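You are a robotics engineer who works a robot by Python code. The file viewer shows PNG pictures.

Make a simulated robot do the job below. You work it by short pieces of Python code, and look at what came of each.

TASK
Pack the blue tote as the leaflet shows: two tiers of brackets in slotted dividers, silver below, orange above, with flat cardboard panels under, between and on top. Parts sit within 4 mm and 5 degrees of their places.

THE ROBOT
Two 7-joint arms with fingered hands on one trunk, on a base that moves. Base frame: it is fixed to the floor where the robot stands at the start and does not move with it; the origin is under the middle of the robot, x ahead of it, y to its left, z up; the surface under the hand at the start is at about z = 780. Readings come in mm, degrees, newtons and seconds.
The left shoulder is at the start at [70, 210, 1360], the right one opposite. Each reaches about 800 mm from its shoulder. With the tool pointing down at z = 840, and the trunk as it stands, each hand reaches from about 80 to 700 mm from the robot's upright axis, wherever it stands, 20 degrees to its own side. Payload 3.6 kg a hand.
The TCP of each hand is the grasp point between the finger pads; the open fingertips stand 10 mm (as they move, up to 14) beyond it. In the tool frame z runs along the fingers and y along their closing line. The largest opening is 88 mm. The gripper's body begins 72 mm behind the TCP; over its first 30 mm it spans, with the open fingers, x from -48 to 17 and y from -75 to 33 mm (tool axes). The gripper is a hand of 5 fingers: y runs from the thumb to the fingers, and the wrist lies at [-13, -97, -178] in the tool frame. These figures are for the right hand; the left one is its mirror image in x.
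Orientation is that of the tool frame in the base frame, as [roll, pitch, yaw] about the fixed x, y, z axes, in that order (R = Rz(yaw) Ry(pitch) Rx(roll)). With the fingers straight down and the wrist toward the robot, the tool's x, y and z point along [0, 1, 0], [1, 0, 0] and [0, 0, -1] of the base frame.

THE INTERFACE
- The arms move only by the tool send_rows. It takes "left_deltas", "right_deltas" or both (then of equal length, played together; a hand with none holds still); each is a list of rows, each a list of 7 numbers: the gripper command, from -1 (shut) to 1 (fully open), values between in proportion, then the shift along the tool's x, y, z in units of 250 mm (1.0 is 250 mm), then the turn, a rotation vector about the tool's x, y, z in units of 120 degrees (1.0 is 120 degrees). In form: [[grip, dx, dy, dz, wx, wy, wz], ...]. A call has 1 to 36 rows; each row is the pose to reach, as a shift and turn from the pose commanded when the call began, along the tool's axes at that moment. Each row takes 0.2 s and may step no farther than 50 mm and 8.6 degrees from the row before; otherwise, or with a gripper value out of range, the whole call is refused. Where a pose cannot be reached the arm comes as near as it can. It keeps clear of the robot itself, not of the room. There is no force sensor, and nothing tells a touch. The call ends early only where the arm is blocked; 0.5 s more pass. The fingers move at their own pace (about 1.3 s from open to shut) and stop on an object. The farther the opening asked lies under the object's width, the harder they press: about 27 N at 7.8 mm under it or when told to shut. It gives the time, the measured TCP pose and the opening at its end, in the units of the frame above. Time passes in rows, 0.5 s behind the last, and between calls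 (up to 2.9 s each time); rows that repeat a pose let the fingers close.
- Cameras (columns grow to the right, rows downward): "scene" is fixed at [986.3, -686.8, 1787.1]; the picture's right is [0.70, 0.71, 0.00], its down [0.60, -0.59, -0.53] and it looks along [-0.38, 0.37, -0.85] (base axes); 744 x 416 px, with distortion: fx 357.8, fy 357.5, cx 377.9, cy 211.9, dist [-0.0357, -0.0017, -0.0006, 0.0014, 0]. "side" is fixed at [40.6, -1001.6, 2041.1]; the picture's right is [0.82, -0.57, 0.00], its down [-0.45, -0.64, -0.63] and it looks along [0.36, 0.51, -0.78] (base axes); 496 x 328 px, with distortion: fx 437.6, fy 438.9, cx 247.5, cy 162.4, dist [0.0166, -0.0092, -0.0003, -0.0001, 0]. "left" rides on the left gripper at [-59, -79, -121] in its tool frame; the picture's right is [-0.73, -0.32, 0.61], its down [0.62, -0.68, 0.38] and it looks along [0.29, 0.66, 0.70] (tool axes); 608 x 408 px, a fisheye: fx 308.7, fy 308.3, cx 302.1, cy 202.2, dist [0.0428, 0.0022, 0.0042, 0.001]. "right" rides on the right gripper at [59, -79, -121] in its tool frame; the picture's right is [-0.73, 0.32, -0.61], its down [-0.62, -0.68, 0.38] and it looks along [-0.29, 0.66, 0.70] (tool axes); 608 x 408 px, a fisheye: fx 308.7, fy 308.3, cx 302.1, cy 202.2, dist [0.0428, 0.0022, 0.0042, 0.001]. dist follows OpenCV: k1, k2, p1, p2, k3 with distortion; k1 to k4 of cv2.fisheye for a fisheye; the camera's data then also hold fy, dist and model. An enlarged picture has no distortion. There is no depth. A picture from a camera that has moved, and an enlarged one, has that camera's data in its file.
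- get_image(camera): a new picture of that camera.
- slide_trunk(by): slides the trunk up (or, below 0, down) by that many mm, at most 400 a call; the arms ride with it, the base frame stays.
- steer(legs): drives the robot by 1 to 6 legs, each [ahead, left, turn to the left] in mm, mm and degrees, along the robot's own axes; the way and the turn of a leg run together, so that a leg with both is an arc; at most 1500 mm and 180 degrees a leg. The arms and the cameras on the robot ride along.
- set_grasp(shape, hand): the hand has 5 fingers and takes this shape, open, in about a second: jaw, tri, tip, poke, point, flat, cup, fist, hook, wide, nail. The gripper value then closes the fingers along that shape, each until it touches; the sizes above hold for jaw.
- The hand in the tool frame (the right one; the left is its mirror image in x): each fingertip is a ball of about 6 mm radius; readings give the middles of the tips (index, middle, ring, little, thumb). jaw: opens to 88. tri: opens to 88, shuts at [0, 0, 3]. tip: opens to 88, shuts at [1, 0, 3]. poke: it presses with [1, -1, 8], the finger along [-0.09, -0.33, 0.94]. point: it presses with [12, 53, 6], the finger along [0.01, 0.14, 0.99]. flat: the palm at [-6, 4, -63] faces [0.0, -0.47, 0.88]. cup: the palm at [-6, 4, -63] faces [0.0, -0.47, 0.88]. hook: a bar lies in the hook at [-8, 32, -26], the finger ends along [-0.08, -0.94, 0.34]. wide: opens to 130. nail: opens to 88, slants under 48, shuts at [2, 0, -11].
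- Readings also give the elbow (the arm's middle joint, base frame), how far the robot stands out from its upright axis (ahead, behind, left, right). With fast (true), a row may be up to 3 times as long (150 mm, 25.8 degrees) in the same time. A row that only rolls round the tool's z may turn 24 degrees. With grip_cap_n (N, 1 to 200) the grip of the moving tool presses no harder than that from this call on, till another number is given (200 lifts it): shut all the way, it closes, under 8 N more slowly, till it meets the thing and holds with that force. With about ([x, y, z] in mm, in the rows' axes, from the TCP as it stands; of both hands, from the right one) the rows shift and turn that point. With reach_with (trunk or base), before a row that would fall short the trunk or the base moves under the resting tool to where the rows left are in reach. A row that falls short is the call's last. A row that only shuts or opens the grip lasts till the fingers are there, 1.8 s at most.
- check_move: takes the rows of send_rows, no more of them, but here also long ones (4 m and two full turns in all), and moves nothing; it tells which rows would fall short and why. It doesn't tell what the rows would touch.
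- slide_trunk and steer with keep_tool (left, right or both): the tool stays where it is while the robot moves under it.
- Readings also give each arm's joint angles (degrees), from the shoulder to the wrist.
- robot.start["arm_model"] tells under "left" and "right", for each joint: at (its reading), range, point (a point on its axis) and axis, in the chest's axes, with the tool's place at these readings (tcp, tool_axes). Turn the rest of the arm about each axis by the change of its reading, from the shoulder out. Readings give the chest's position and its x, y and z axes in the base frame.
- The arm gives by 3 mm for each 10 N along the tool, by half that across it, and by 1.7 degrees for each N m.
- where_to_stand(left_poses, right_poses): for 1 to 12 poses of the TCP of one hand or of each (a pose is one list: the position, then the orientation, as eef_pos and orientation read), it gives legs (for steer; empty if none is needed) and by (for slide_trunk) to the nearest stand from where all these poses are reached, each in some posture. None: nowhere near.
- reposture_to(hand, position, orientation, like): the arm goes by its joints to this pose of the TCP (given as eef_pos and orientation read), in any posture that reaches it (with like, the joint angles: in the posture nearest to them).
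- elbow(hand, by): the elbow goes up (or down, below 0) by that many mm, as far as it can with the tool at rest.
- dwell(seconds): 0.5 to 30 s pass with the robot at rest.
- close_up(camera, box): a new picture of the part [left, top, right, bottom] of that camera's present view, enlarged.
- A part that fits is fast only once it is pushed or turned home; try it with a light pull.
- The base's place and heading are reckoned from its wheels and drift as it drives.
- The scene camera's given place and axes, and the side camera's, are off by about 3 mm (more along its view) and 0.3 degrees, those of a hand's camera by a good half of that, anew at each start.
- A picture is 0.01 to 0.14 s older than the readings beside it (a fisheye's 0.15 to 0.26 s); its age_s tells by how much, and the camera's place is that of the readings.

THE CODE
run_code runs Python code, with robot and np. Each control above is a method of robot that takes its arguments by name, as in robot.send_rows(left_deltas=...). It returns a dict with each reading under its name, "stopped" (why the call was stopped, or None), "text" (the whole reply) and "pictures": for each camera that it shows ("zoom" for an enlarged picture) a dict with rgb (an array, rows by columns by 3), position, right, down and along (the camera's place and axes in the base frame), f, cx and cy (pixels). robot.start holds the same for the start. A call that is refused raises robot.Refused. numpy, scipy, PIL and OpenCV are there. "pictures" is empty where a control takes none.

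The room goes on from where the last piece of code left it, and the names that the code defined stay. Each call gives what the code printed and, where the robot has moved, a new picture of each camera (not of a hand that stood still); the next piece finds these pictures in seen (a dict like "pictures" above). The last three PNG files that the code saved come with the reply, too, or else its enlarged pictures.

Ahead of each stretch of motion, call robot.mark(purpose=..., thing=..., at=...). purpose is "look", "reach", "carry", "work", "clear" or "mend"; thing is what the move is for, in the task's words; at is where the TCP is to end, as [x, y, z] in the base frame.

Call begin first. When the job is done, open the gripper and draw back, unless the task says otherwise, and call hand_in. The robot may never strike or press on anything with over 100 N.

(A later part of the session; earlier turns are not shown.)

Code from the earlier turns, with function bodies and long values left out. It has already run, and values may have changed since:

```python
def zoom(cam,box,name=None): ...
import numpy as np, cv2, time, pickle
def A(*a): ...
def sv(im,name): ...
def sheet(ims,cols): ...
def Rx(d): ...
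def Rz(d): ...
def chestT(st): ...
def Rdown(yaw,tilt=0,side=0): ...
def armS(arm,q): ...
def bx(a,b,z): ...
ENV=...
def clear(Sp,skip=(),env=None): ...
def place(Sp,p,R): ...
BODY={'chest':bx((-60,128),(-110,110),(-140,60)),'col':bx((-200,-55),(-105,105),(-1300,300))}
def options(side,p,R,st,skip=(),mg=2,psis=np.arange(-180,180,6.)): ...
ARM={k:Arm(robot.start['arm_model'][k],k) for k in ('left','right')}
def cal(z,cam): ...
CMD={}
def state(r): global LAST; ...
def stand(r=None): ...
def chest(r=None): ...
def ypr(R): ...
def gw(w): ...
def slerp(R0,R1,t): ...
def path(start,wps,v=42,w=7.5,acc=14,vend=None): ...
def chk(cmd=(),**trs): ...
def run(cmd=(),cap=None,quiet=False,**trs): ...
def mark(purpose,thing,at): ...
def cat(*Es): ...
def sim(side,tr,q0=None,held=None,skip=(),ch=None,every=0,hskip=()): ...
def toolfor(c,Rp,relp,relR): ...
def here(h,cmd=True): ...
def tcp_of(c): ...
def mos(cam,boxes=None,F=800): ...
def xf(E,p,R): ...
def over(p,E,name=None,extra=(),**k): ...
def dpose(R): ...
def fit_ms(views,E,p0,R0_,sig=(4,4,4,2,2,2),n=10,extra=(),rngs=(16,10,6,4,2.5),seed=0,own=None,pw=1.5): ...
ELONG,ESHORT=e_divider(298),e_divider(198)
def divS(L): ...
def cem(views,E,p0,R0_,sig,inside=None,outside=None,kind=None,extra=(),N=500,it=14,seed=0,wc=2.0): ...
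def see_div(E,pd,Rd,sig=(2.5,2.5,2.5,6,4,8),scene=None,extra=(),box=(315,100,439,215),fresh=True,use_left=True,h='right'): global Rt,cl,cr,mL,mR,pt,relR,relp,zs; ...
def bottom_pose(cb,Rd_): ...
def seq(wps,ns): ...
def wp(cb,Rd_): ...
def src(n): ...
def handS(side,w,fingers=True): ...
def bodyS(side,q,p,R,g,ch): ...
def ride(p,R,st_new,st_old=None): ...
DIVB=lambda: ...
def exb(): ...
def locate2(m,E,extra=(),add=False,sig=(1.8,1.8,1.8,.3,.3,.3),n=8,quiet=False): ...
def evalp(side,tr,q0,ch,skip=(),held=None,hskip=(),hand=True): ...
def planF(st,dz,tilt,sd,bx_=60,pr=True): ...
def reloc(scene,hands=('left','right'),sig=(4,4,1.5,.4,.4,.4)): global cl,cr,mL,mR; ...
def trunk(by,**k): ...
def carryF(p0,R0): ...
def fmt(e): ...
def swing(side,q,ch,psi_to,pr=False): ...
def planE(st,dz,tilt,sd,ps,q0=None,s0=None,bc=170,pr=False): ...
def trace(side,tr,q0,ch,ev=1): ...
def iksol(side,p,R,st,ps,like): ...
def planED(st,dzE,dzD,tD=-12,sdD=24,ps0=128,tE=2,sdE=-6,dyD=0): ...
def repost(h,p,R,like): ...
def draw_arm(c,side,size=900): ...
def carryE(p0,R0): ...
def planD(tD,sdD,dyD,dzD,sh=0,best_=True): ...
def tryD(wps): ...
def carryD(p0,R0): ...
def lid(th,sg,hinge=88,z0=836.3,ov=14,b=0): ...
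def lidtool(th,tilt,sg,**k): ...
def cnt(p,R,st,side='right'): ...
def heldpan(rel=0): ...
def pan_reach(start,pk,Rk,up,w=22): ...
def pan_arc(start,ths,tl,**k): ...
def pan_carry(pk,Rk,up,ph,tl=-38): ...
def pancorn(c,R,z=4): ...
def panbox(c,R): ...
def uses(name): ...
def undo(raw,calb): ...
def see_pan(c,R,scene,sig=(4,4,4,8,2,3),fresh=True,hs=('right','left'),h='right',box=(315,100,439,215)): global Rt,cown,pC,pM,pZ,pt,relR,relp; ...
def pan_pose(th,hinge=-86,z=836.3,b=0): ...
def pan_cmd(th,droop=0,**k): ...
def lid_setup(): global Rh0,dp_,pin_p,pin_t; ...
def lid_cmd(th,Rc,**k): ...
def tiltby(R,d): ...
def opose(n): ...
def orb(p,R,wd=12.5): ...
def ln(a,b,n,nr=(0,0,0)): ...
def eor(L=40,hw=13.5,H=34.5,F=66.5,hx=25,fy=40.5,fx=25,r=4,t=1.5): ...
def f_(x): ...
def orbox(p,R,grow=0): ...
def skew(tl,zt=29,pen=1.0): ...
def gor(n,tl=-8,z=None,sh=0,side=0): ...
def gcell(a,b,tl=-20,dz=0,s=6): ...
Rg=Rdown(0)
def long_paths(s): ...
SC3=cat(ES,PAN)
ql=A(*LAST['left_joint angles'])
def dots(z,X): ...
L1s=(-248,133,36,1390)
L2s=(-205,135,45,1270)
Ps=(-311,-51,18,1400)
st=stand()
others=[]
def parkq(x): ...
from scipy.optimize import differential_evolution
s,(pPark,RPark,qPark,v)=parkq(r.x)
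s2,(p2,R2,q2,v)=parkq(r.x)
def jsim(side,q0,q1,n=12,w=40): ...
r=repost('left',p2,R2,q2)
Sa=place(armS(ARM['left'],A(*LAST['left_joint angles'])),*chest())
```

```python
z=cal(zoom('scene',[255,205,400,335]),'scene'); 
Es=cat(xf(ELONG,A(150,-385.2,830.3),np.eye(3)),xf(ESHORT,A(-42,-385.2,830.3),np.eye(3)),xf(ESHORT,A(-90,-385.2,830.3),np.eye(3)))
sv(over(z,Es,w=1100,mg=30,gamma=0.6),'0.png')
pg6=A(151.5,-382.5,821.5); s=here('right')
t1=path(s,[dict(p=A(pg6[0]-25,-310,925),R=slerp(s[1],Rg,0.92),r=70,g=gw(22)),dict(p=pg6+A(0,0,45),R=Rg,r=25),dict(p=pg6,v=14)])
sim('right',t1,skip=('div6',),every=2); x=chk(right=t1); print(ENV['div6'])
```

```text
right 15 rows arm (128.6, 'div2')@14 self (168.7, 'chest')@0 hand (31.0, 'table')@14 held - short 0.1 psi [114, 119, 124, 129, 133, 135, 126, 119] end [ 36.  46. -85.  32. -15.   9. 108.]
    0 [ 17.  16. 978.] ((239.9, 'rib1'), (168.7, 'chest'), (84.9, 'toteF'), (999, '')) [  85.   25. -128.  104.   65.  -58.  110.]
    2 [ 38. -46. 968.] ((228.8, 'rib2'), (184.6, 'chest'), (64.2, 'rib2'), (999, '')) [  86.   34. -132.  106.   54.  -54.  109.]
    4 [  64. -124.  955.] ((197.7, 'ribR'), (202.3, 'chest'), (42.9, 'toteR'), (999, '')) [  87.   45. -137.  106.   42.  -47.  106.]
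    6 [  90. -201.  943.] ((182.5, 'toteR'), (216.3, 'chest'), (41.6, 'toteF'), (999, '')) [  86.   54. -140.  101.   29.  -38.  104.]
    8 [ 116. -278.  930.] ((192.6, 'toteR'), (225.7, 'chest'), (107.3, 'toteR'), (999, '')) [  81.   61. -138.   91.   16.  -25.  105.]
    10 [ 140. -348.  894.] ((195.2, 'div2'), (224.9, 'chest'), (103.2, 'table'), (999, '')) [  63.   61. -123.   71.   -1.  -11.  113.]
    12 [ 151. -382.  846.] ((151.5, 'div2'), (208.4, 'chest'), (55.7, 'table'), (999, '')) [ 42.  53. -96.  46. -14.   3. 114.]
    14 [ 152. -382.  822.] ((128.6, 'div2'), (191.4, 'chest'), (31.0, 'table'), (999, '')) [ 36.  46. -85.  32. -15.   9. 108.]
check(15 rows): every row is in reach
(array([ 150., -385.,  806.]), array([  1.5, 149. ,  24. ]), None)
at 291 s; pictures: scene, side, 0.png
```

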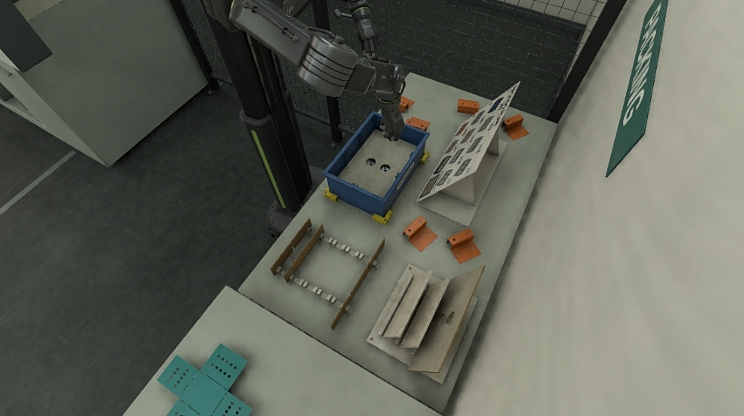

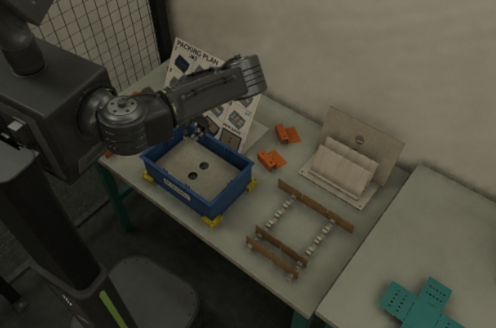

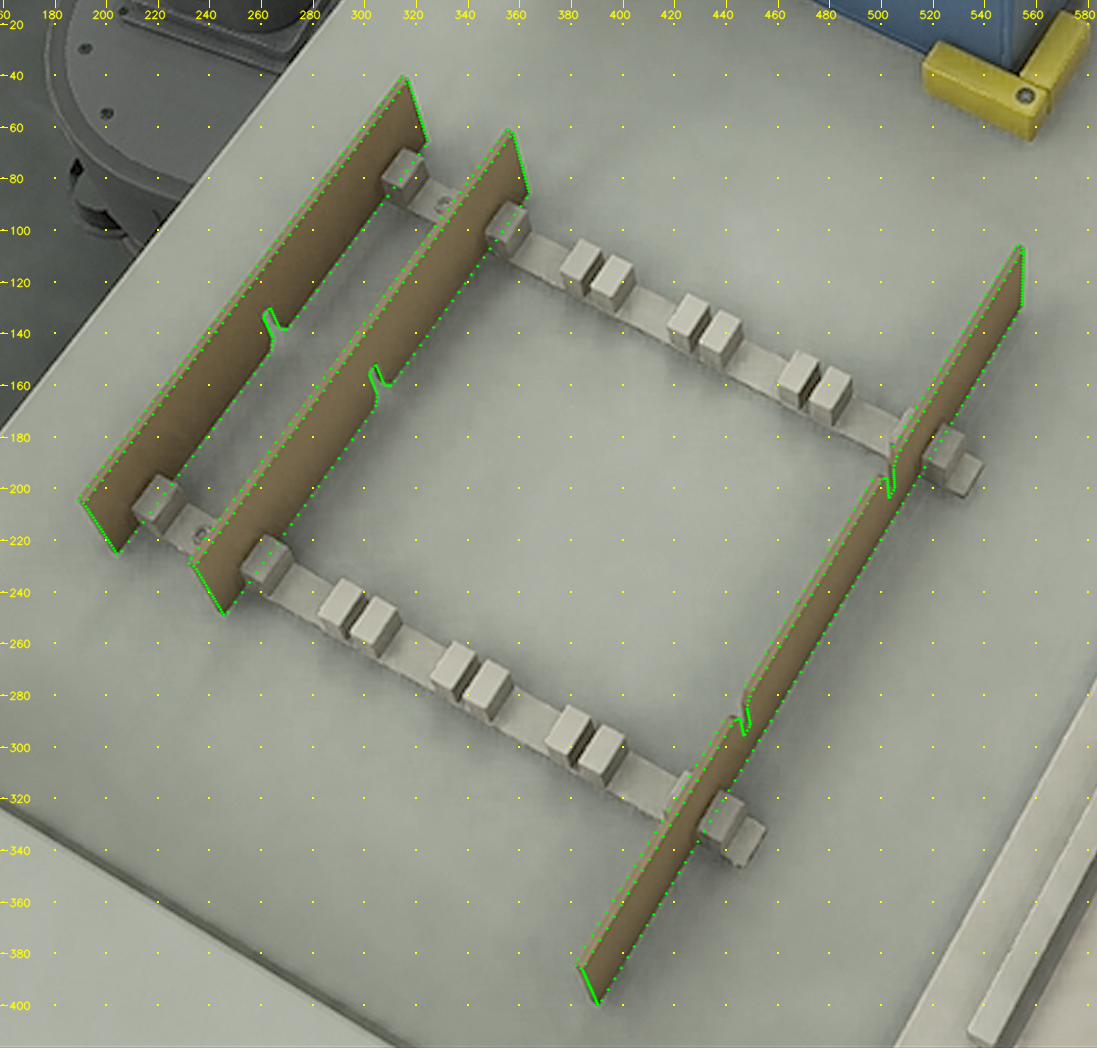

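```python
mark('reach','long divider, second tier',pg6)
r=run(cmd=('right',),right=t1+[(pg6,Rg,-1)],cap=5)
mR=mos('right'); cr=cal(mR,'right')
pd,Rd=cem([(cr,mR)],ELONG,A(150,-382,830.3),np.eye(3),(3,3,2,1,2,1)); pd,Rd=fit_ms([(cr,mR)],ELONG,pd,Rd,sig=(1.5,1.5,1.5,1,1.5,1),n=5,rngs=(10,6,4,2.5),pw=1)
pt,Rt=tcp_of(cr); relp,relR=Rt.T@(pd-pt),Rt.T@Rd; print(pd.round(1),dpose(Rd),relp.round(1)); sv(over(cr,xf(ELONG,pd,Rd),w=900,mg=50,gamma=0.6),'0.png')
```

```text
t 296.7 stopped None stand [-396.7   50.1    8.2 1403.4]
  right [ 153.7 -384.9  822.6] [-0.3 -0.  -0.2] w 0.0 q [ 40.  47. -95.  35.   4.   7.  96.] psi 127
   err [ 2.2 -2.4  1.1] [-0.2   0.   -0.32]
scores [171, 171, 171, 128, 80] fit [-0.11  0.3   0.15 -0.06 -0.28 -0.06] sd [0.05 0.05 0.1  0.05 0.06 0.02] n [197] inl 0.94 med 0.36
[ 148.4 -381.4  830.5] [ 0.36 -4.49  0.15] [ 1.1 -3.1 -9. ]
at 297 s; pictures: scene, right, side, 0.png
```

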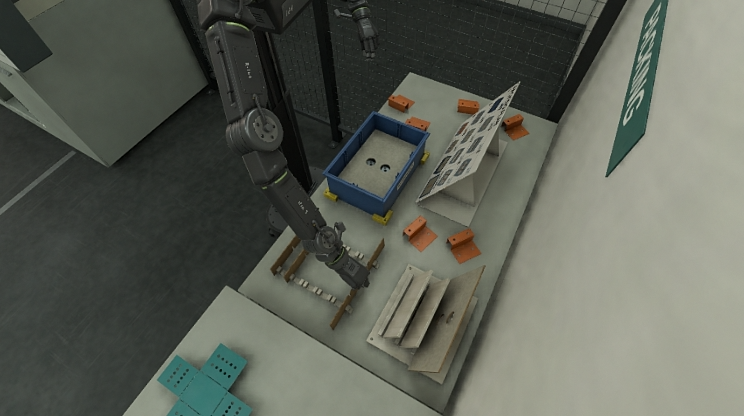

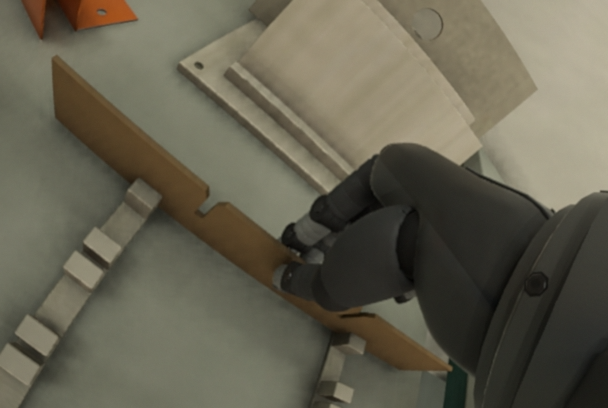

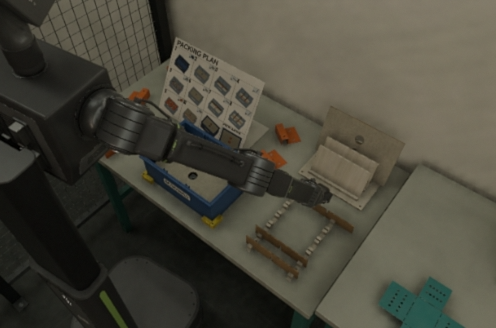

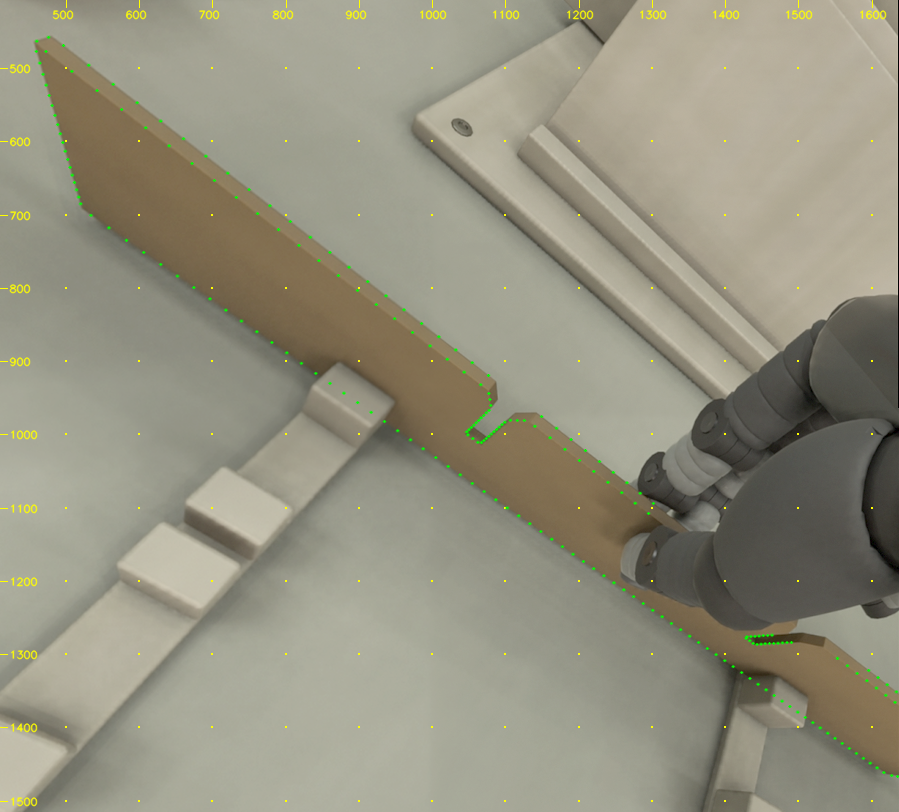

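```python
d6=ENV.pop('div6'); ph=A(1.5,-1,951)
t2=path(here('right'),[dict(p=pg6+A(0,0,30),v=14,r=15),dict(p=pg6+A(-12,22,146),r=80),dict(p=ph+A(8,-40,14),r=30),dict(p=ph)],v=38,acc=10)
hd_=place(divS(297),relp,Rg.T) if 'divS' in globals() else None
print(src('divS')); sim('right',t2,held=hd_,every=2); x=chk(right=t2)
```

```text
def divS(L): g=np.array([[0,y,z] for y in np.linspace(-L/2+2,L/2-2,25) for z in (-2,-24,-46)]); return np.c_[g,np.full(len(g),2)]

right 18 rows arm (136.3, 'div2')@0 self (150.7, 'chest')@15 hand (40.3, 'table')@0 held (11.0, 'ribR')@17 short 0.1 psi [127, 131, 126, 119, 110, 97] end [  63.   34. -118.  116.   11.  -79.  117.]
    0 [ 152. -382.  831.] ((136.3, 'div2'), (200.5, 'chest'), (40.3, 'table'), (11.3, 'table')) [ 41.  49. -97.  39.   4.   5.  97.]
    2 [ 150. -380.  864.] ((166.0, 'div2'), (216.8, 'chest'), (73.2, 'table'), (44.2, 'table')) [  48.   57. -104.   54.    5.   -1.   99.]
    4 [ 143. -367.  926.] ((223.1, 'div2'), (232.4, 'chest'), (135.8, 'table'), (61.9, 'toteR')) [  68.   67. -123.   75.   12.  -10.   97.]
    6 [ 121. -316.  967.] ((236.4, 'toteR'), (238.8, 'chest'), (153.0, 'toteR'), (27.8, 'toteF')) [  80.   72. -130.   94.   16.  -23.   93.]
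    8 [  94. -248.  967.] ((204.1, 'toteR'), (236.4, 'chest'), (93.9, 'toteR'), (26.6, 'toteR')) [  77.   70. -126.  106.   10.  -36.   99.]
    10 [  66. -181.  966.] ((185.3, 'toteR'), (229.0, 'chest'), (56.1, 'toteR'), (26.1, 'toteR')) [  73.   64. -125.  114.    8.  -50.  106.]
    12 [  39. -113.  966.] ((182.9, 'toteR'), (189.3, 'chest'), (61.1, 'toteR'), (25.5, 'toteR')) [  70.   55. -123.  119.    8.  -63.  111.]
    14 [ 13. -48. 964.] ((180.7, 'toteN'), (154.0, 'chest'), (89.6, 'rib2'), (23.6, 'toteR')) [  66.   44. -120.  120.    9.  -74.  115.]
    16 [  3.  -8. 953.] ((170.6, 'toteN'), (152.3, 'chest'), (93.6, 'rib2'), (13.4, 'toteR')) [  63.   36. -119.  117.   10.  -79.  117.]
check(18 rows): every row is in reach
at 297 s; pictures: scene, side
```

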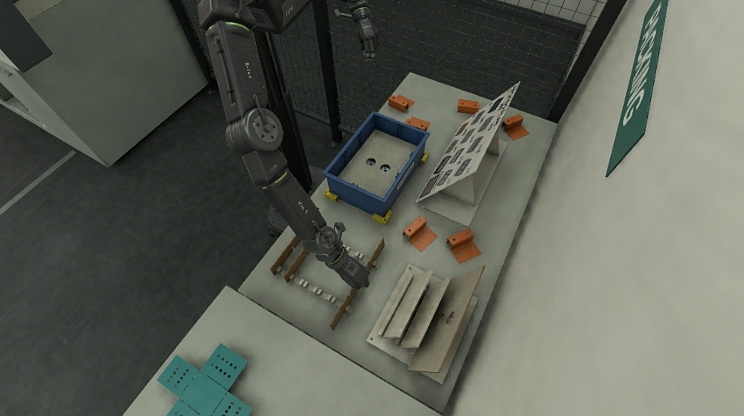

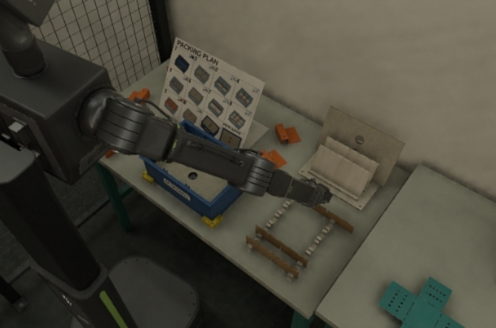

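```python
mark('carry','long divider, second tier',A(1.5,-1,879))
r=run(cmd=('right',),right=t2)
pd,Rd=see_div(ELONG,CMD['right'][0]+Rg@relp,np.eye(3),scene=SC3)
```

```text
t 301.6 stopped None stand [-396.8   50.3    8.2 1406.7]
  right [  2.8  -1.4 950. ] [ 0.2 -0.2 -0. ] w 0.0 q [  59.   36. -115.  116.    9.  -79.  114.] psi 91
   err [ 1.3 -0.4 -1. ] [-0.    0.2   0.18]
cam [-0.86  0.46  0.22  0.13 -0.31 -0.12] scores [271, 270, 270, 270, 270] of 469
scores [509, 509, 508, 508, 370, 297] fit [-0.5   1.17 -0.12 -0.16  0.13  0.22] sd [0.04 0.05 0.06 0.03 0.05 0.02] n [184, 194, 271] inl 0.85 med 0.47
true-cmd [-0.4  1.  -1.2] div [ -1.1   1.4 958.7] [9.34 2.27 0.22] rel [ 1.4 -2.2 -8.9] [-9.1  2.1 -0.1] 
 corners [[23.1, -145.6, 957.2], [21.2, -145.4, 909.2], [-25.2, 148.5, 960.2], [-27.1, 148.6, 912.3]]
at 302 s; pictures: scene, right, side, 0.png
```

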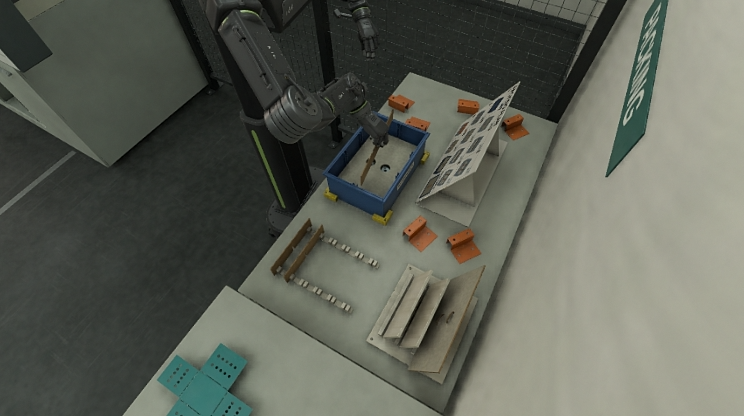

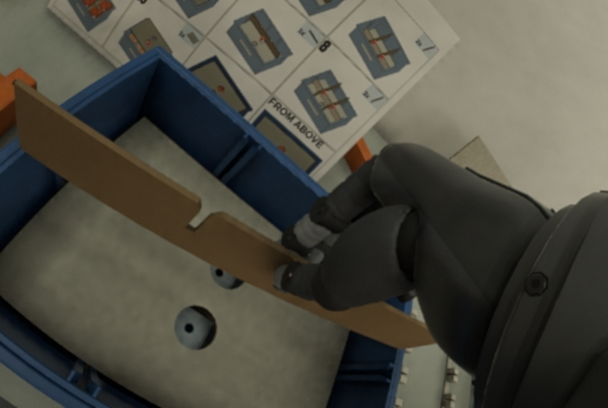

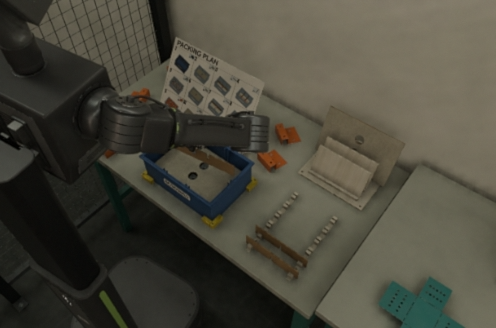

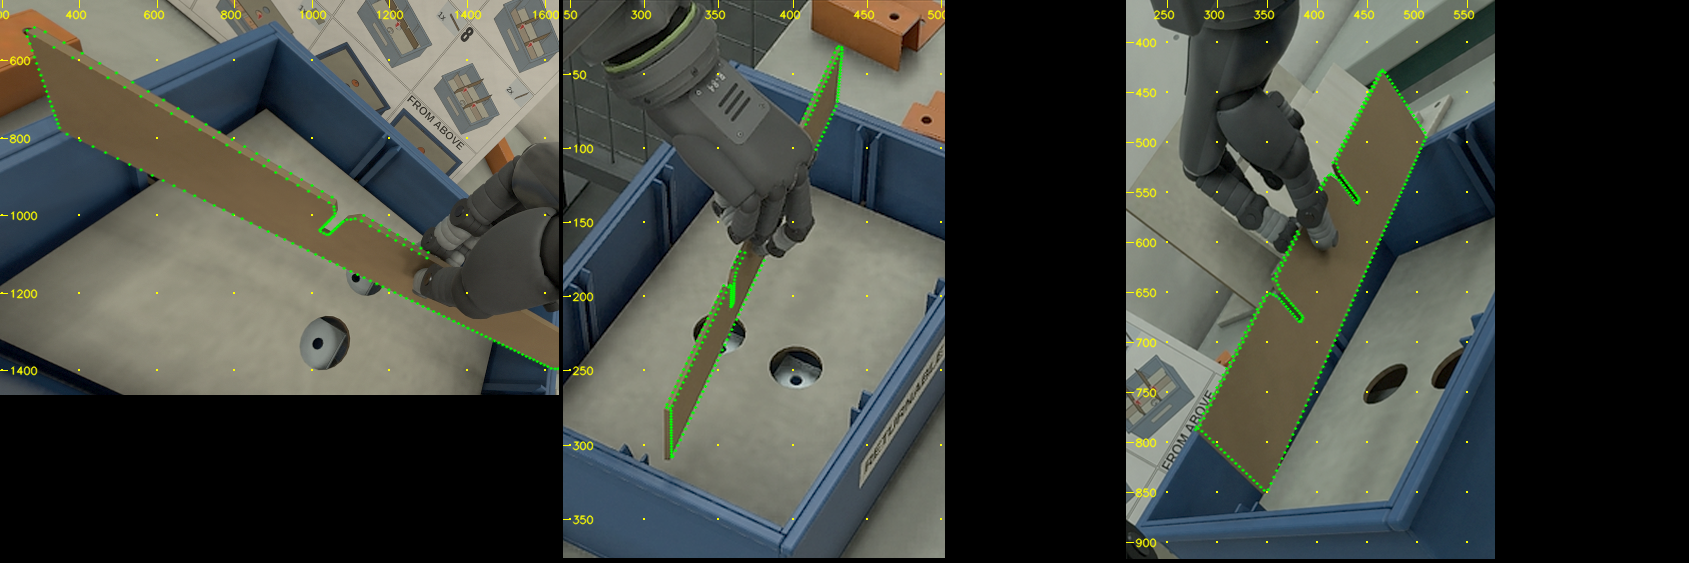

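```python
Rt_=Rz(1.2)@Rx(2.2); w1=wp(A(-0.5,0,913),Rt_); print(w1[0].round(1),ypr(w1[1]).round(1),[(bottom_pose(A(-0.5,0,913),Rt_)+Rt_@A(0,y,-48)).round(1) for y in (-149,149)])
t=path(here('right'),[dict(p=w1[0],R=w1[1])],v=6,w=2.2,acc=3); q=sim('right',t); x=chk(right=t)
assert x['stopped'] is None and 'every row is in reach' in x['text']
r=run(cmd=('right',),right=t)
pd,Rd=see_div(ELONG,bottom_pose(A(-0.5,0,913),Rt_),Rx(2.2),scene=SC3,sig=(2,2,2,2,3,4))
```

```text
[  2.2  -4.3 953.3] [-8.2  1.9  2. ] [array([   2.6, -148.9,  907.3]), array([ -3.6, 148.9, 918.7])]
right 7 rows arm (167.7, 'toteN')@0 self (152.7, 'chest')@6 hand (94.5, 'toteF')@0 held - short 0.0 psi [90, 96, 100, 100, 104, 107, 110] end [  75.   25. -134.  115.   17.  -81.  140.]
check(7 rows): every row is in reach
t 303.4 stopped None stand [-396.8   50.2    8.2 1402.1]
  right [  2.7  -4.7 952.5] [-8.4  1.8  2.1] w 0.0 q [  77.   24. -136.  116.   18.  -81.  142.] psi 113
   err [ 0.5 -0.4 -0.8] [ 0.16  0.09 -0.16]
cam [-0.4   0.64  0.99  0.14 -0.18 -0.25] scores [275, 275, 275, 275, 275] of 500
scores [505, 504, 504, 504, 504, 344] fit [-0.5   0.08  0.37 -0.43 -0.2   0.13] sd [0.04 0.05 0.05 0.03 0.05 0.02] n [184, 219, 266] inl 0.79 med 0.40
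true-cmd [ 0.3  0.1 -1.3] div [ -0.1  -2.3 961.4] [ 0.78 -0.21  1.72] rel [ 1.9 -2.5 -9.4] [-8.6  1.9  0.2] 
 corners [[1.9, -151.2, 956.9], [2.1, -149.8, 909.0], [-2.1, 146.6, 965.8], [-1.9, 148.1, 917.9]]
at 303 s; pictures: scene, right, side, 0.png
```

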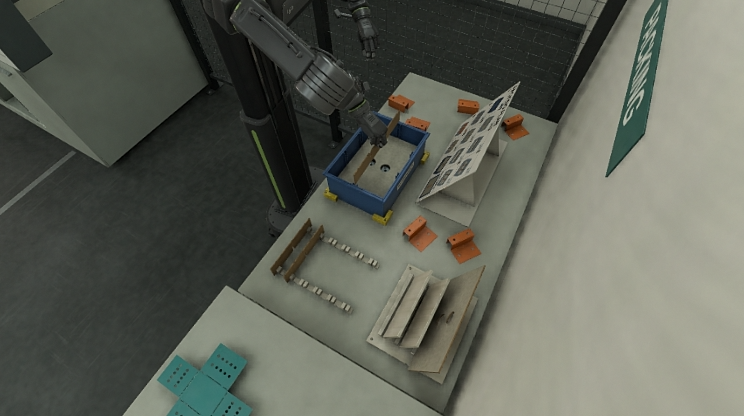

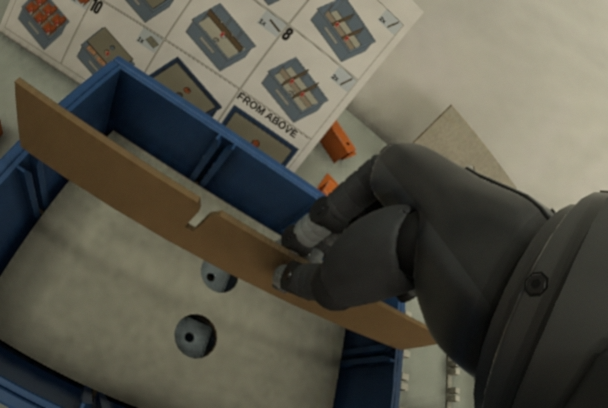

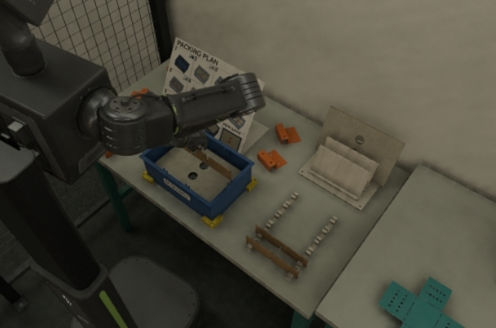

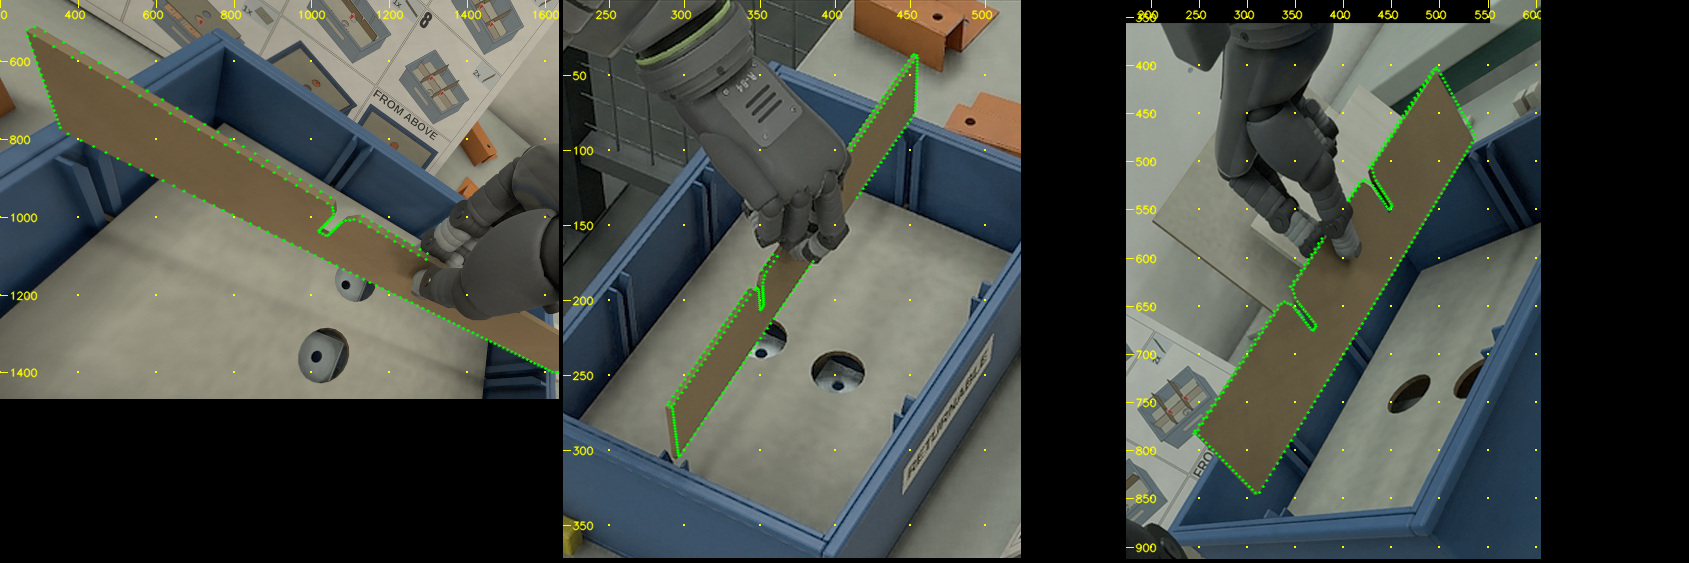

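```python
ws=[wp(A(-0.6,2.0,908.5),Rz(0.1)@Rx(2)),wp(A(-0.6,2.0,901.5),Rx(2)),wp(A(-0.6,-0.9,899.5),Rx(2)),wp(A(-0.6,-0.7,892),Rx(0.8)),wp(A(-0.6,-0.2,884),Rx(0))]
t=seq(ws,[2,2,2,2,2]); print([x[0].round(1).tolist() for x in t]); sim('right',t); x=chk(right=t)
assert 'every row is in reach' in x['text']
r=run(cmd=('right',),right=t)
pd,Rd=see_div(ELONG,bottom_pose(A(-0.6,-0.2,884),np.eye(3)),np.eye(3),scene=SC3,sig=(2,2,3,3,3,2))
```

```text
[[1.9, -3.0, 950.8], [1.6, -1.7, 948.4], [1.6, -1.7, 944.9], [1.6, -1.7, 941.4], [1.6, -3.1, 940.4], [1.6, -4.6, 939.4], [1.6, -4.1, 935.6], [1.6, -3.6, 931.9], [1.6, -3.1, 927.9], [1.6, -2.5, 924.0]]
right 10 rows arm (140.4, 'toteN')@9 self (150.3, 'chest')@0 hand (73.8, 'floor')@9 held - short 0.0 psi [112, 112, 112, 112, 112, 112, 112, 112, 112, 112] end [  73.   21. -136.  110.   18.  -80.  142.]
check(10 rows): every row is in reach
t 305.9 stopped None stand [-396.7   50.1    8.2 1402.2]
  right [  1.9  -1.7 924.2] [-8.8  1.7  0.5] w 0.0 q [  72.   21. -136.  111.   18.  -80.  142.] psi 111
   err [0.3 0.8 0.2] [0.31 0.2  0.11]
cam [-0.73  0.27 -0.94  0.11 -0.16  0.07] scores [228, 228, 228, 228, 228] of 491
scores [463, 463, 463, 461, 460, 369] fit [-1.07  0.95  0.96 -0.01 -0.    0.11] sd [0.04 0.05 0.06 0.03 0.05 0.02] n [183, 212, 276] inl 0.70 med 0.45
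true-cmd [-0.8  1.3 -0.1] div [ -1.7   0.7 932.9] [-0.17 -0.41 -0.03] rel [ 1.6 -2.5 -9.2] [-8.7  1.5  0.4] 
 corners [[-2.1, -148.3, 933.0], [-1.8, -148.4, 885.0], [-1.3, 149.7, 932.9], [-0.9, 149.6, 884.9]]
at 306 s; pictures: scene, right, side, 0.png
```

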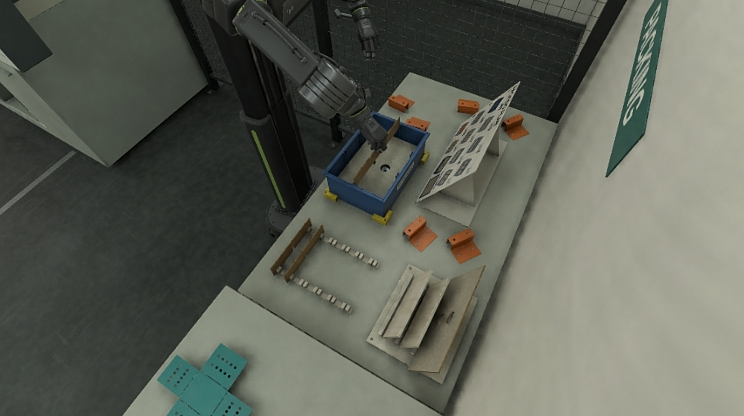

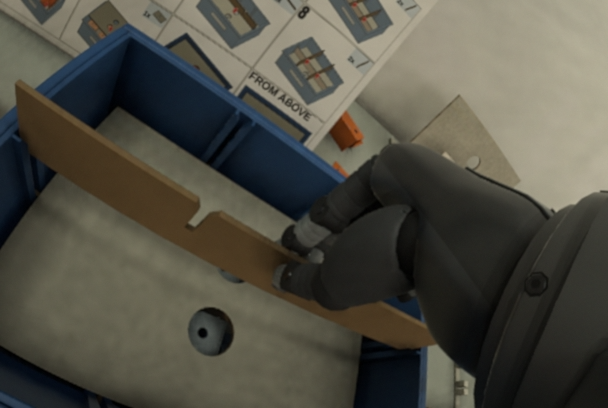

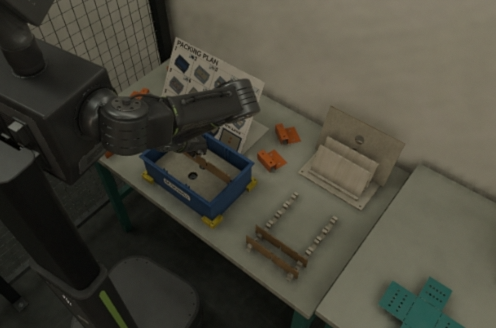

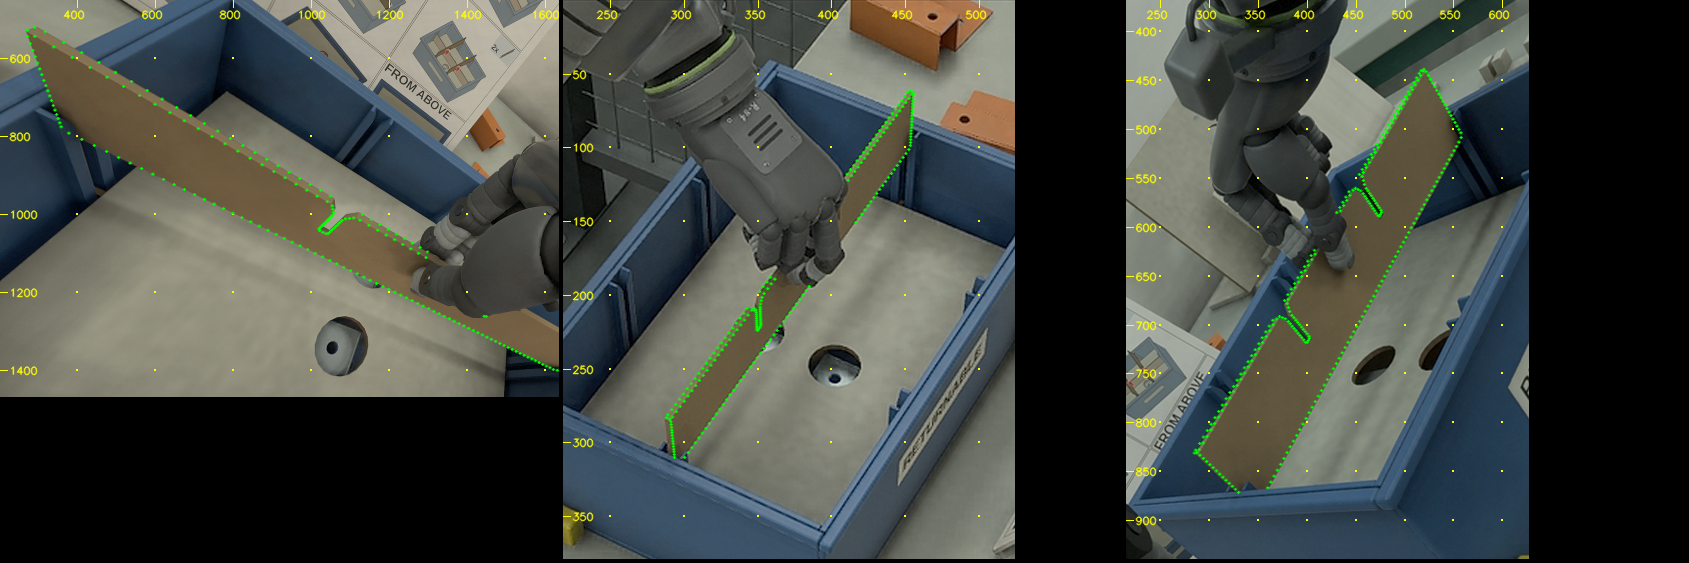

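```python
w=wp(A(-1.0,0.1,839.7),np.eye(3)); t=path(here('right'),[dict(p=w[0],R=w[1])],v=10,acc=4); print([x[0].round(1).tolist() for x in t]); sim('right',t)
r=run(cmd=('right',),right=t)
pd,Rd=see_div(ELONG,A(-1,0,888.3),np.eye(3),scene=SC3,sig=(1.5,1.5,2,1,2,1))
```

```text
[[1.7, -2.6, 919.4], [1.8, -2.7, 913.6], [1.9, -2.8, 905.0], [2.0, -2.9, 896.0], [2.1, -3.0, 887.6], [2.2, -3.0, 882.8], [2.3, -3.1, 878.7]]
right 7 rows arm (95.9, 'toteN')@6 self (146.7, 'chest')@6 hand (28.5, 'floor')@6 held - short 0.0 psi [111, 111, 111, 111, 111, 111, 112] end [  67.   19. -137.  101.   15.  -75.  142.]
t 307.8 stopped None stand [-396.8   50.3    8.2 1404.6]
  right [  1.5  -3.7 879.9] [-8.9  1.7  0.2] w 0.0 q [  62.   22. -131.  101.   12.  -77.  137.] psi 105
   err [-0.7 -0.6  1.2] [-0.01 -0.16 -0.16]
cam [-3.15 -0.86 -0.81 -0.13  0.57 -0.06] scores [163, 162, 151, 151, 151] of 470
scores [400, 394, 384, 365, 337, 334] fit [-0.05  0.18 -0.01 -0.93  0.24 -0.31] sd [0.05 0.07 0.07 0.04 0.05 0.02] n [165, 181, 239] inl 0.72 med 0.55
true-cmd [-0.5  1.8 -0.2] div [ -0.5  -0.8 888.2] [-0.6   0.05 -1.02] rel [ 0.1 -2.  -9.8] [-8.5  1.7  0.7] 
 corners [[-2.1, -149.8, 890.9], [-2.1, -150.6, 842.9], [1.0, 148.2, 885.6], [1.0, 147.3, 837.6]]
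at 308 s; pictures: scene, right, side, 0.png
```

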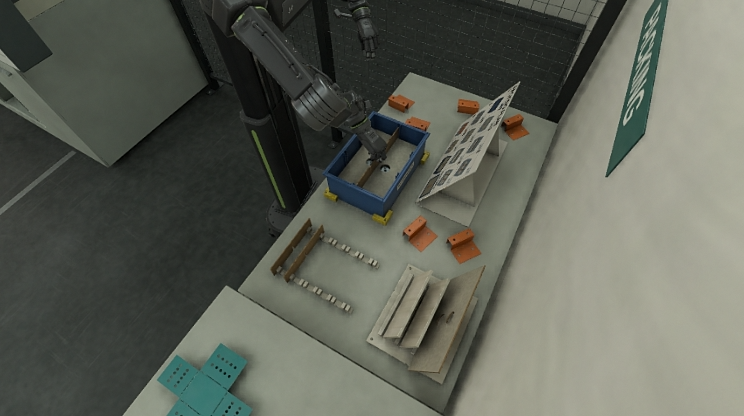

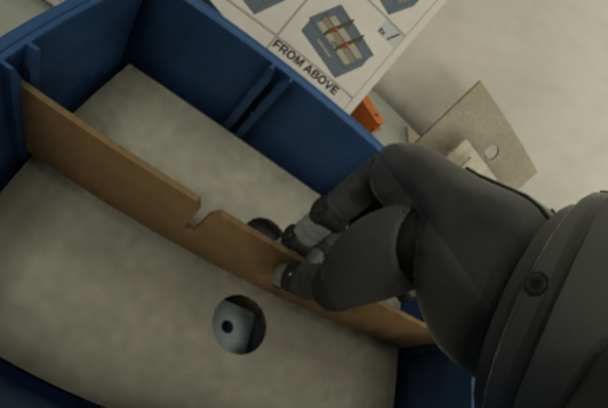

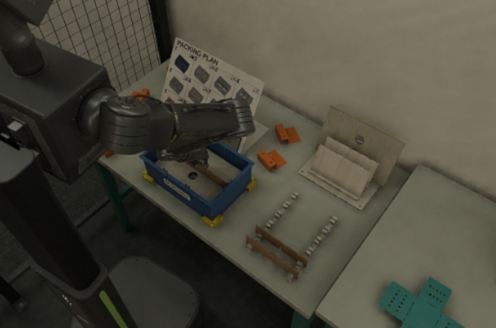

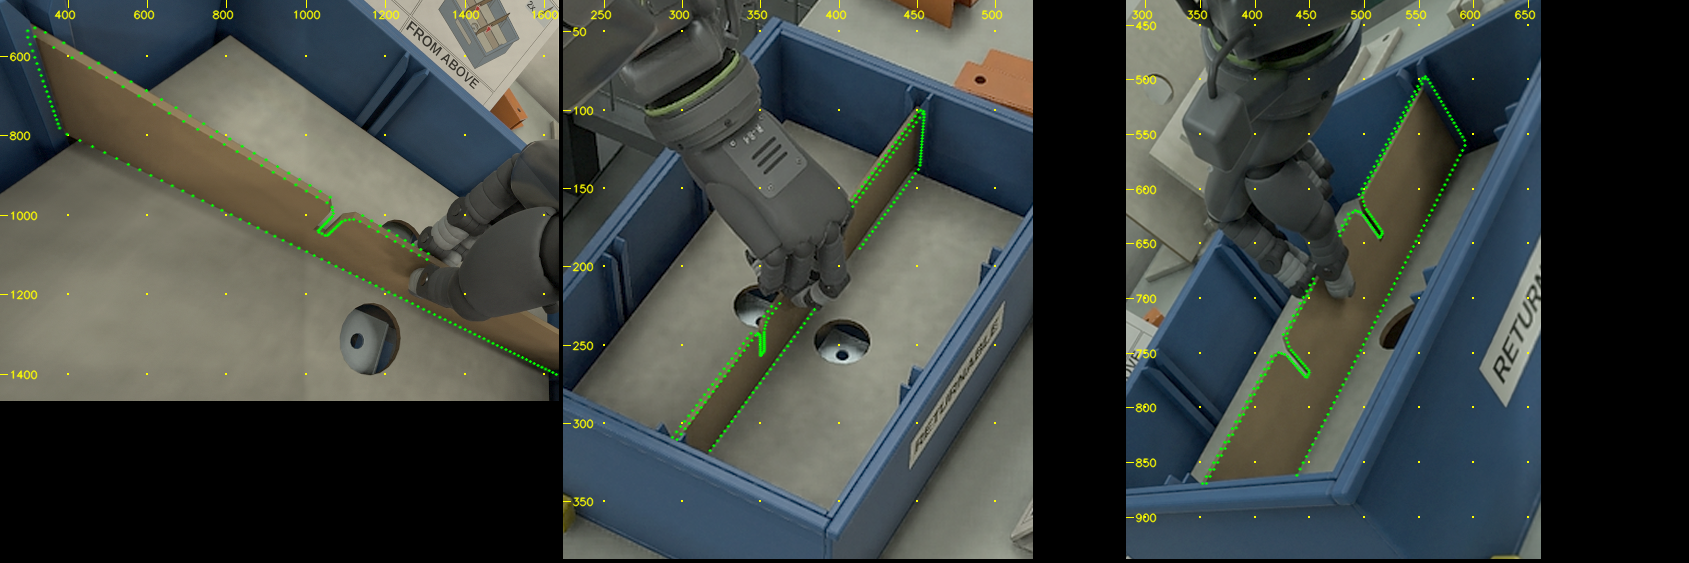

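```python
ENV['L2']=bx((-2.4,0.6),(-149,149),(840,888.3))
def reach_div(i,off,w=22):
    a=-90+48*(i-1); pg=A(a+2,-384+off,821.5); p0,R0,_=here('right'); Rg=Rdown(0)
    tr=[(p0,R0,gw(16))]+path((p0,R0,gw(16)),[dict(p=p0+A(0,0,25),v=18,r=12),dict(p=A(p0[0],p0[1]-30,945),r=50),dict(p=A(a*0.7,-270,940),R=slerp(R0,Rg,0.85),r=70,g=gw(w)),dict(p=pg+A(0,0,45),R=Rg,r=25),dict(p=pg,v=14)])
    return tr,pg,Rg
t1,pg,Rg=reach_div(2,-19); sim('right',t1,skip=('div2','L2'),every=2); x=chk(right=t1)
```

```text
right 17 rows arm (95.2, 'toteN')@0 self (151.7, 'chest')@0 hand (18.9, 'div1')@16 held - short 0.0 psi [105, 105, 113, 128, 138, 147, 159, 170, 165] end [  38.   68. -122.   74.  -64.  -29.  172.]
    0 [  2.  -3. 879.] ((95.2, 'toteN'), (151.7, 'chest'), (28.5, 'floor'), (999, '')) [  62.   22. -131.  100.   12.  -76.  137.]
    2 [  2.  -8. 911.] ((126.9, 'toteN'), (160.9, 'chest'), (60.5, 'floor'), (999, '')) [  66.   25. -131.  108.   14.  -79.  136.]
    4 [ -2. -66. 944.] ((160.8, 'toteN'), (157.6, 'chest'), (73.1, 'ribR'), (999, '')) [  73.   37. -135.  119.    9.  -78.  135.]
    6 [ -13. -144.  943.] ((160.1, 'toteN'), (175.5, 'chest'), (31.9, 'toteR'), (999, '')) [  77.   51. -144.  122.   -2.  -69.  133.]
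    8 [ -23. -223.  940.] ((172.8, 'toteN'), (218.3, 'chest'), (58.2, 'toteR'), (999, '')) [  77.   68. -146.  121.  -13.  -55.  127.]
    10 [ -31. -299.  922.] ((197.3, 'toteN'), (243.9, 'chest'), (90.7, 'div1'), (999, '')) [  75.   78. -147.  111.  -25.  -40.  130.]
    12 [ -37. -369.  885.] ((183.4, 'div1'), (243.2, 'chest'), (56.1, 'div1'), (999, '')) [  66.   77. -143.   95.  -46.  -32.  151.]
    14 [ -40. -403.  845.] ((146.8, 'div1'), (235.7, 'chest'), (27.1, 'div1'), (999, '')) [  54.   69. -140.   80.  -59.  -33.  172.]
    16 [ -40. -403.  822.] ((124.4, 'div1'), (234.0, 'chest'), (18.9, 'div1'), (999, '')) [  38.   68. -122.   74.  -64.  -29.  172.]
check(17 rows): every row is in reach
at 308 s; pictures: scene, side
```

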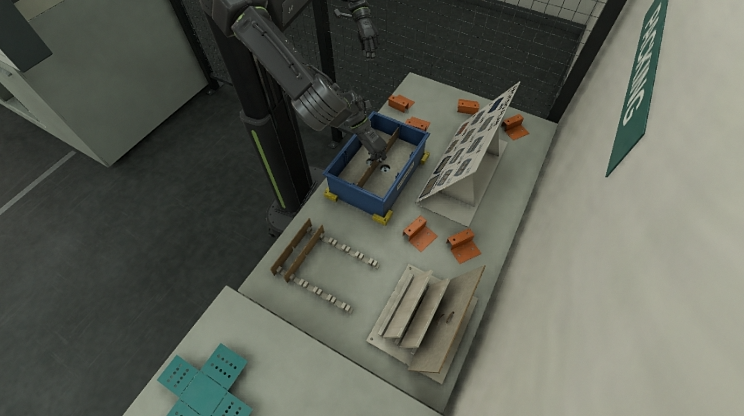

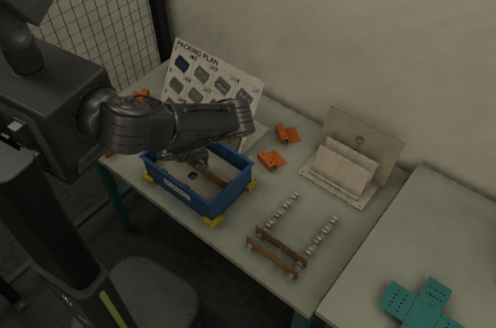

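```python
relpS=A(20.6,-2.5,-9.5); relRS=Rg.T.copy()
def carry_s(s,pg,b,zc=962):
    ph,Rh=toolfor(A(-0.9,b,zc),Rz(90),relpS,relRS); Rg=Rdown(0)
    return path(s,[dict(p=pg+A(0,0,30),v=14,r=15),dict(p=pg+A(-5,30,150),R=slerp(Rg,Rh,0.1),r=90),dict(p=ph+A(0,-50,14),R=slerp(Rg,Rh,0.93),r=40),dict(p=ph,R=Rh)],w=6,acc=10)
q0=A(*LAST['right_joint angles']); ch=chest()
for ps in (None,70,45):
    q=q0 if ps is None else swing('right',q0,ch,ps)
    e=evalp('right',t1,q,ch,('div2','L2')); print(ps,fmt(e)); t2=carry_s((pg,Rg,-1),pg,50.6); e=evalp('right',t2,e['q'],ch,('div2','L2')); print('   ',fmt(e))
    t3=path(t2[-1],[dict(p=t2[-1][0]-A(0,0,74))],v=14); e=evalp('right',t3,e['q'],ch,('div2','L2')); print('   ',fmt(e))
    s=t3[-1]; pg1=A(-88,-403,821.5); t4=path(s,[dict(p=s[0]+A(0,0,25),v=18,r=12),dict(p=s[0]+A(0,-30,66),r=50),dict(p=A(-63,-270,940),R=slerp(s[1],Rg,0.85),r=70),dict(p=pg1+A(0,0,45),R=Rg,r=25),dict(p=pg1,v=14)]); e=evalp('right',t4,e['q'],ch,('div1','div2','L2')); print('   ',fmt(e))
```

```text
None arm=(95.2, 'toteN') self=151.7 hand=(18.9, 'div1') short=0.0 mg=0 jump=13 psi=166 q=[38, 68, -122, 74, -64, -29, 172]
    arm=(133.5, 'div1') self=164.8 hand=(33.4, 'div1') short=0.0 mg=2 jump=19 psi=133 q=[88, 23, -144, 97, 54, 1, 22]
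    arm=(115.5, 'rib2') self=152.2 hand=(88.0, 'table') short=0.0 mg=3 jump=3 psi=135 q=[76, 18, -144, 82, 53, 7, 21]
    arm=(127.9, 'rib2') self=155.3 hand=(31.0, 'table') short=0.0 mg=2 jump=14 psi=159 q=[4, 72, -82, 79, -69, -27, 163]
  swing 105->70 max step 2 clear (94.1, 'toteN') elbow dz -72 [ 35.  32. -95. 101.  -4. -79. 110.]
70 arm=(92.2, 'toteN') self=141.8 hand=(18.9, 'div1') short=0.0 mg=1 jump=42 psi=120 q=[-23, 60, -28, 74, -36, -4, 107]
    arm=(128.8, 'div1') self=163.4 hand=(33.4, 'div1') short=6.5 mg=2 jump=107 psi=134 q=[88, 22, -145, 97, 70, 2, 7]
    arm=(114.0, 'rib2') self=150.0 hand=(88.0, 'table') short=0.0 mg=0 jump=3 psi=137 q=[77, 17, -147, 82, 62, 8, 14]
    arm=(126.4, 'rib2') self=153.4 hand=(31.0, 'table') short=0.1 mg=1 jump=14 psi=157 q=[0, 72, -76, 79, -70, -25, 162]
  swing 105->45 max step 2 clear (93.4, 'toteN') elbow dz -117 [ 14.  30. -67. 101. -15. -76.  90.]
45 arm=(91.6, 'toteN') self=148.2 hand=(18.9, 'div1') short=0.1 mg=0 jump=12 psi=126 q=[-18, 63, -37, 74, -60, -7, 135]
    arm=(130.2, 'div1') self=166.9 hand=(33.4, 'div1') short=0.0 mg=23 jump=41 psi=63 q=[32, 36, -64, 97, 67, -51, -38]
    arm=(105.4, 'rib2') self=149.8 hand=(88.0, 'table') short=0.0 mg=31 jump=3 psi=63 q=[29, 30, -66, 82, 70, -44, -50]
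    arm=(117.7, 'rib2') self=153.4 hand=(31.0, 'table') short=0.1 mg=12 jump=12 psi=116 q=[-37, 53, -10, 79, 8, -2, 52]
at 308 s; pictures: none, as the robot has not moved
```

```python
mark('clear','long divider, second tier',t1[3][0])
r=run(cmd=('right',),right=t1[:4]) if 0 else None
mark('reach','first short divider, second tier',pg)
r=run(cmd=('right',),right=t1+[(pg,Rg,-1)],cap=5)
mR=mos('right'); cr=cal(mR,'right')
pd,Rd=cem([(cr,mR)],ESHORT,A(-42,-383,830.3),np.eye(3),(3,3,2,1,2,1)); pd,Rd=fit_ms([(cr,mR)],ESHORT,pd,Rd,sig=(1.5,1.5,1.5,1,1.5,1),n=5,rngs=(10,6,4,2.5),pw=1)
pt,Rt=tcp_of(cr); relp,relR=Rt.T@(pd-pt),Rt.T@Rd; print(pd.round(1),dpose(Rd),relp.round(1)); sv(over(cr,xf(ESHORT,pd,Rd),w=800,mg=50,gamma=0.6),'0.png')
zs=cal(zoom('scene',[315,100,439,215]),'scene'); mL=mos('left'); cl=locate2(mL,SC3,extra=DIVB())
pL,RL=fit_ms([(zs,zs),(cl,mL)],ELONG,A(-0.9,0,888.3),np.eye(3),sig=(1,1,1,.5,1.5,.5),n=4,rngs=(6,4,2.5),pw=1); print('L2',pL.round(1),dpose(RL),[(pL+RL@A(0,y,0)).round(1) for y in (-149,-50.3,50.3,149)])
sv(sheet([over(c,xf(ELONG,pL,RL),w=700,mg=50,gamma=0.6) for c in (zs,cl)],2),'1.png')
```

```text
t 314.8 stopped None stand [-396.8   50.2    8.2 1406.2]
  right [ -40.6 -402.3  823.7] [0.3 0.1 0.1] w 0.0 q [  33.   69. -114.   75.  -64.  -28.  170.] psi 163
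   err [-0.6  0.7  2.2] [ 0.1  -0.1   0.28]
scores [139, 139, 139, 124, 74] fit [-0.08 -0.18  0.12  0.27 -0.29  0.12] sd [0.05 0.1  0.09 0.09 0.07 0.04] n [166] inl 0.86 med 0.25
[ -41.1 -385.4  831.3] [-0.05 -4.35  0.44] [17.6 -1.1 -9.8]
cam [ 1.97 -0.31  0.68  0.13 -0.26  0.22] scores [302, 301, 300, 298, 296] of 437
scores [473, 473, 473, 473] fit [-1.15  0.19 -0.31 -0.14 -0.27 -0.14] sd [0.07 0.14 0.06 0.04 0.14 0.03] n [261, 264] inl 0.94 med 0.16
L2 [ -2.    0.2 888. ] [-0.14 -0.27 -0.14] [array([  -2.4, -148.8,  888.4]), array([ -2.2, -50.1, 888.1]), array([ -1.9,  50.5, 887.9]), array([ -1.7, 149.2, 887.6])]
at 315 s; pictures: scene, right, side, 0.png, 1.png
```

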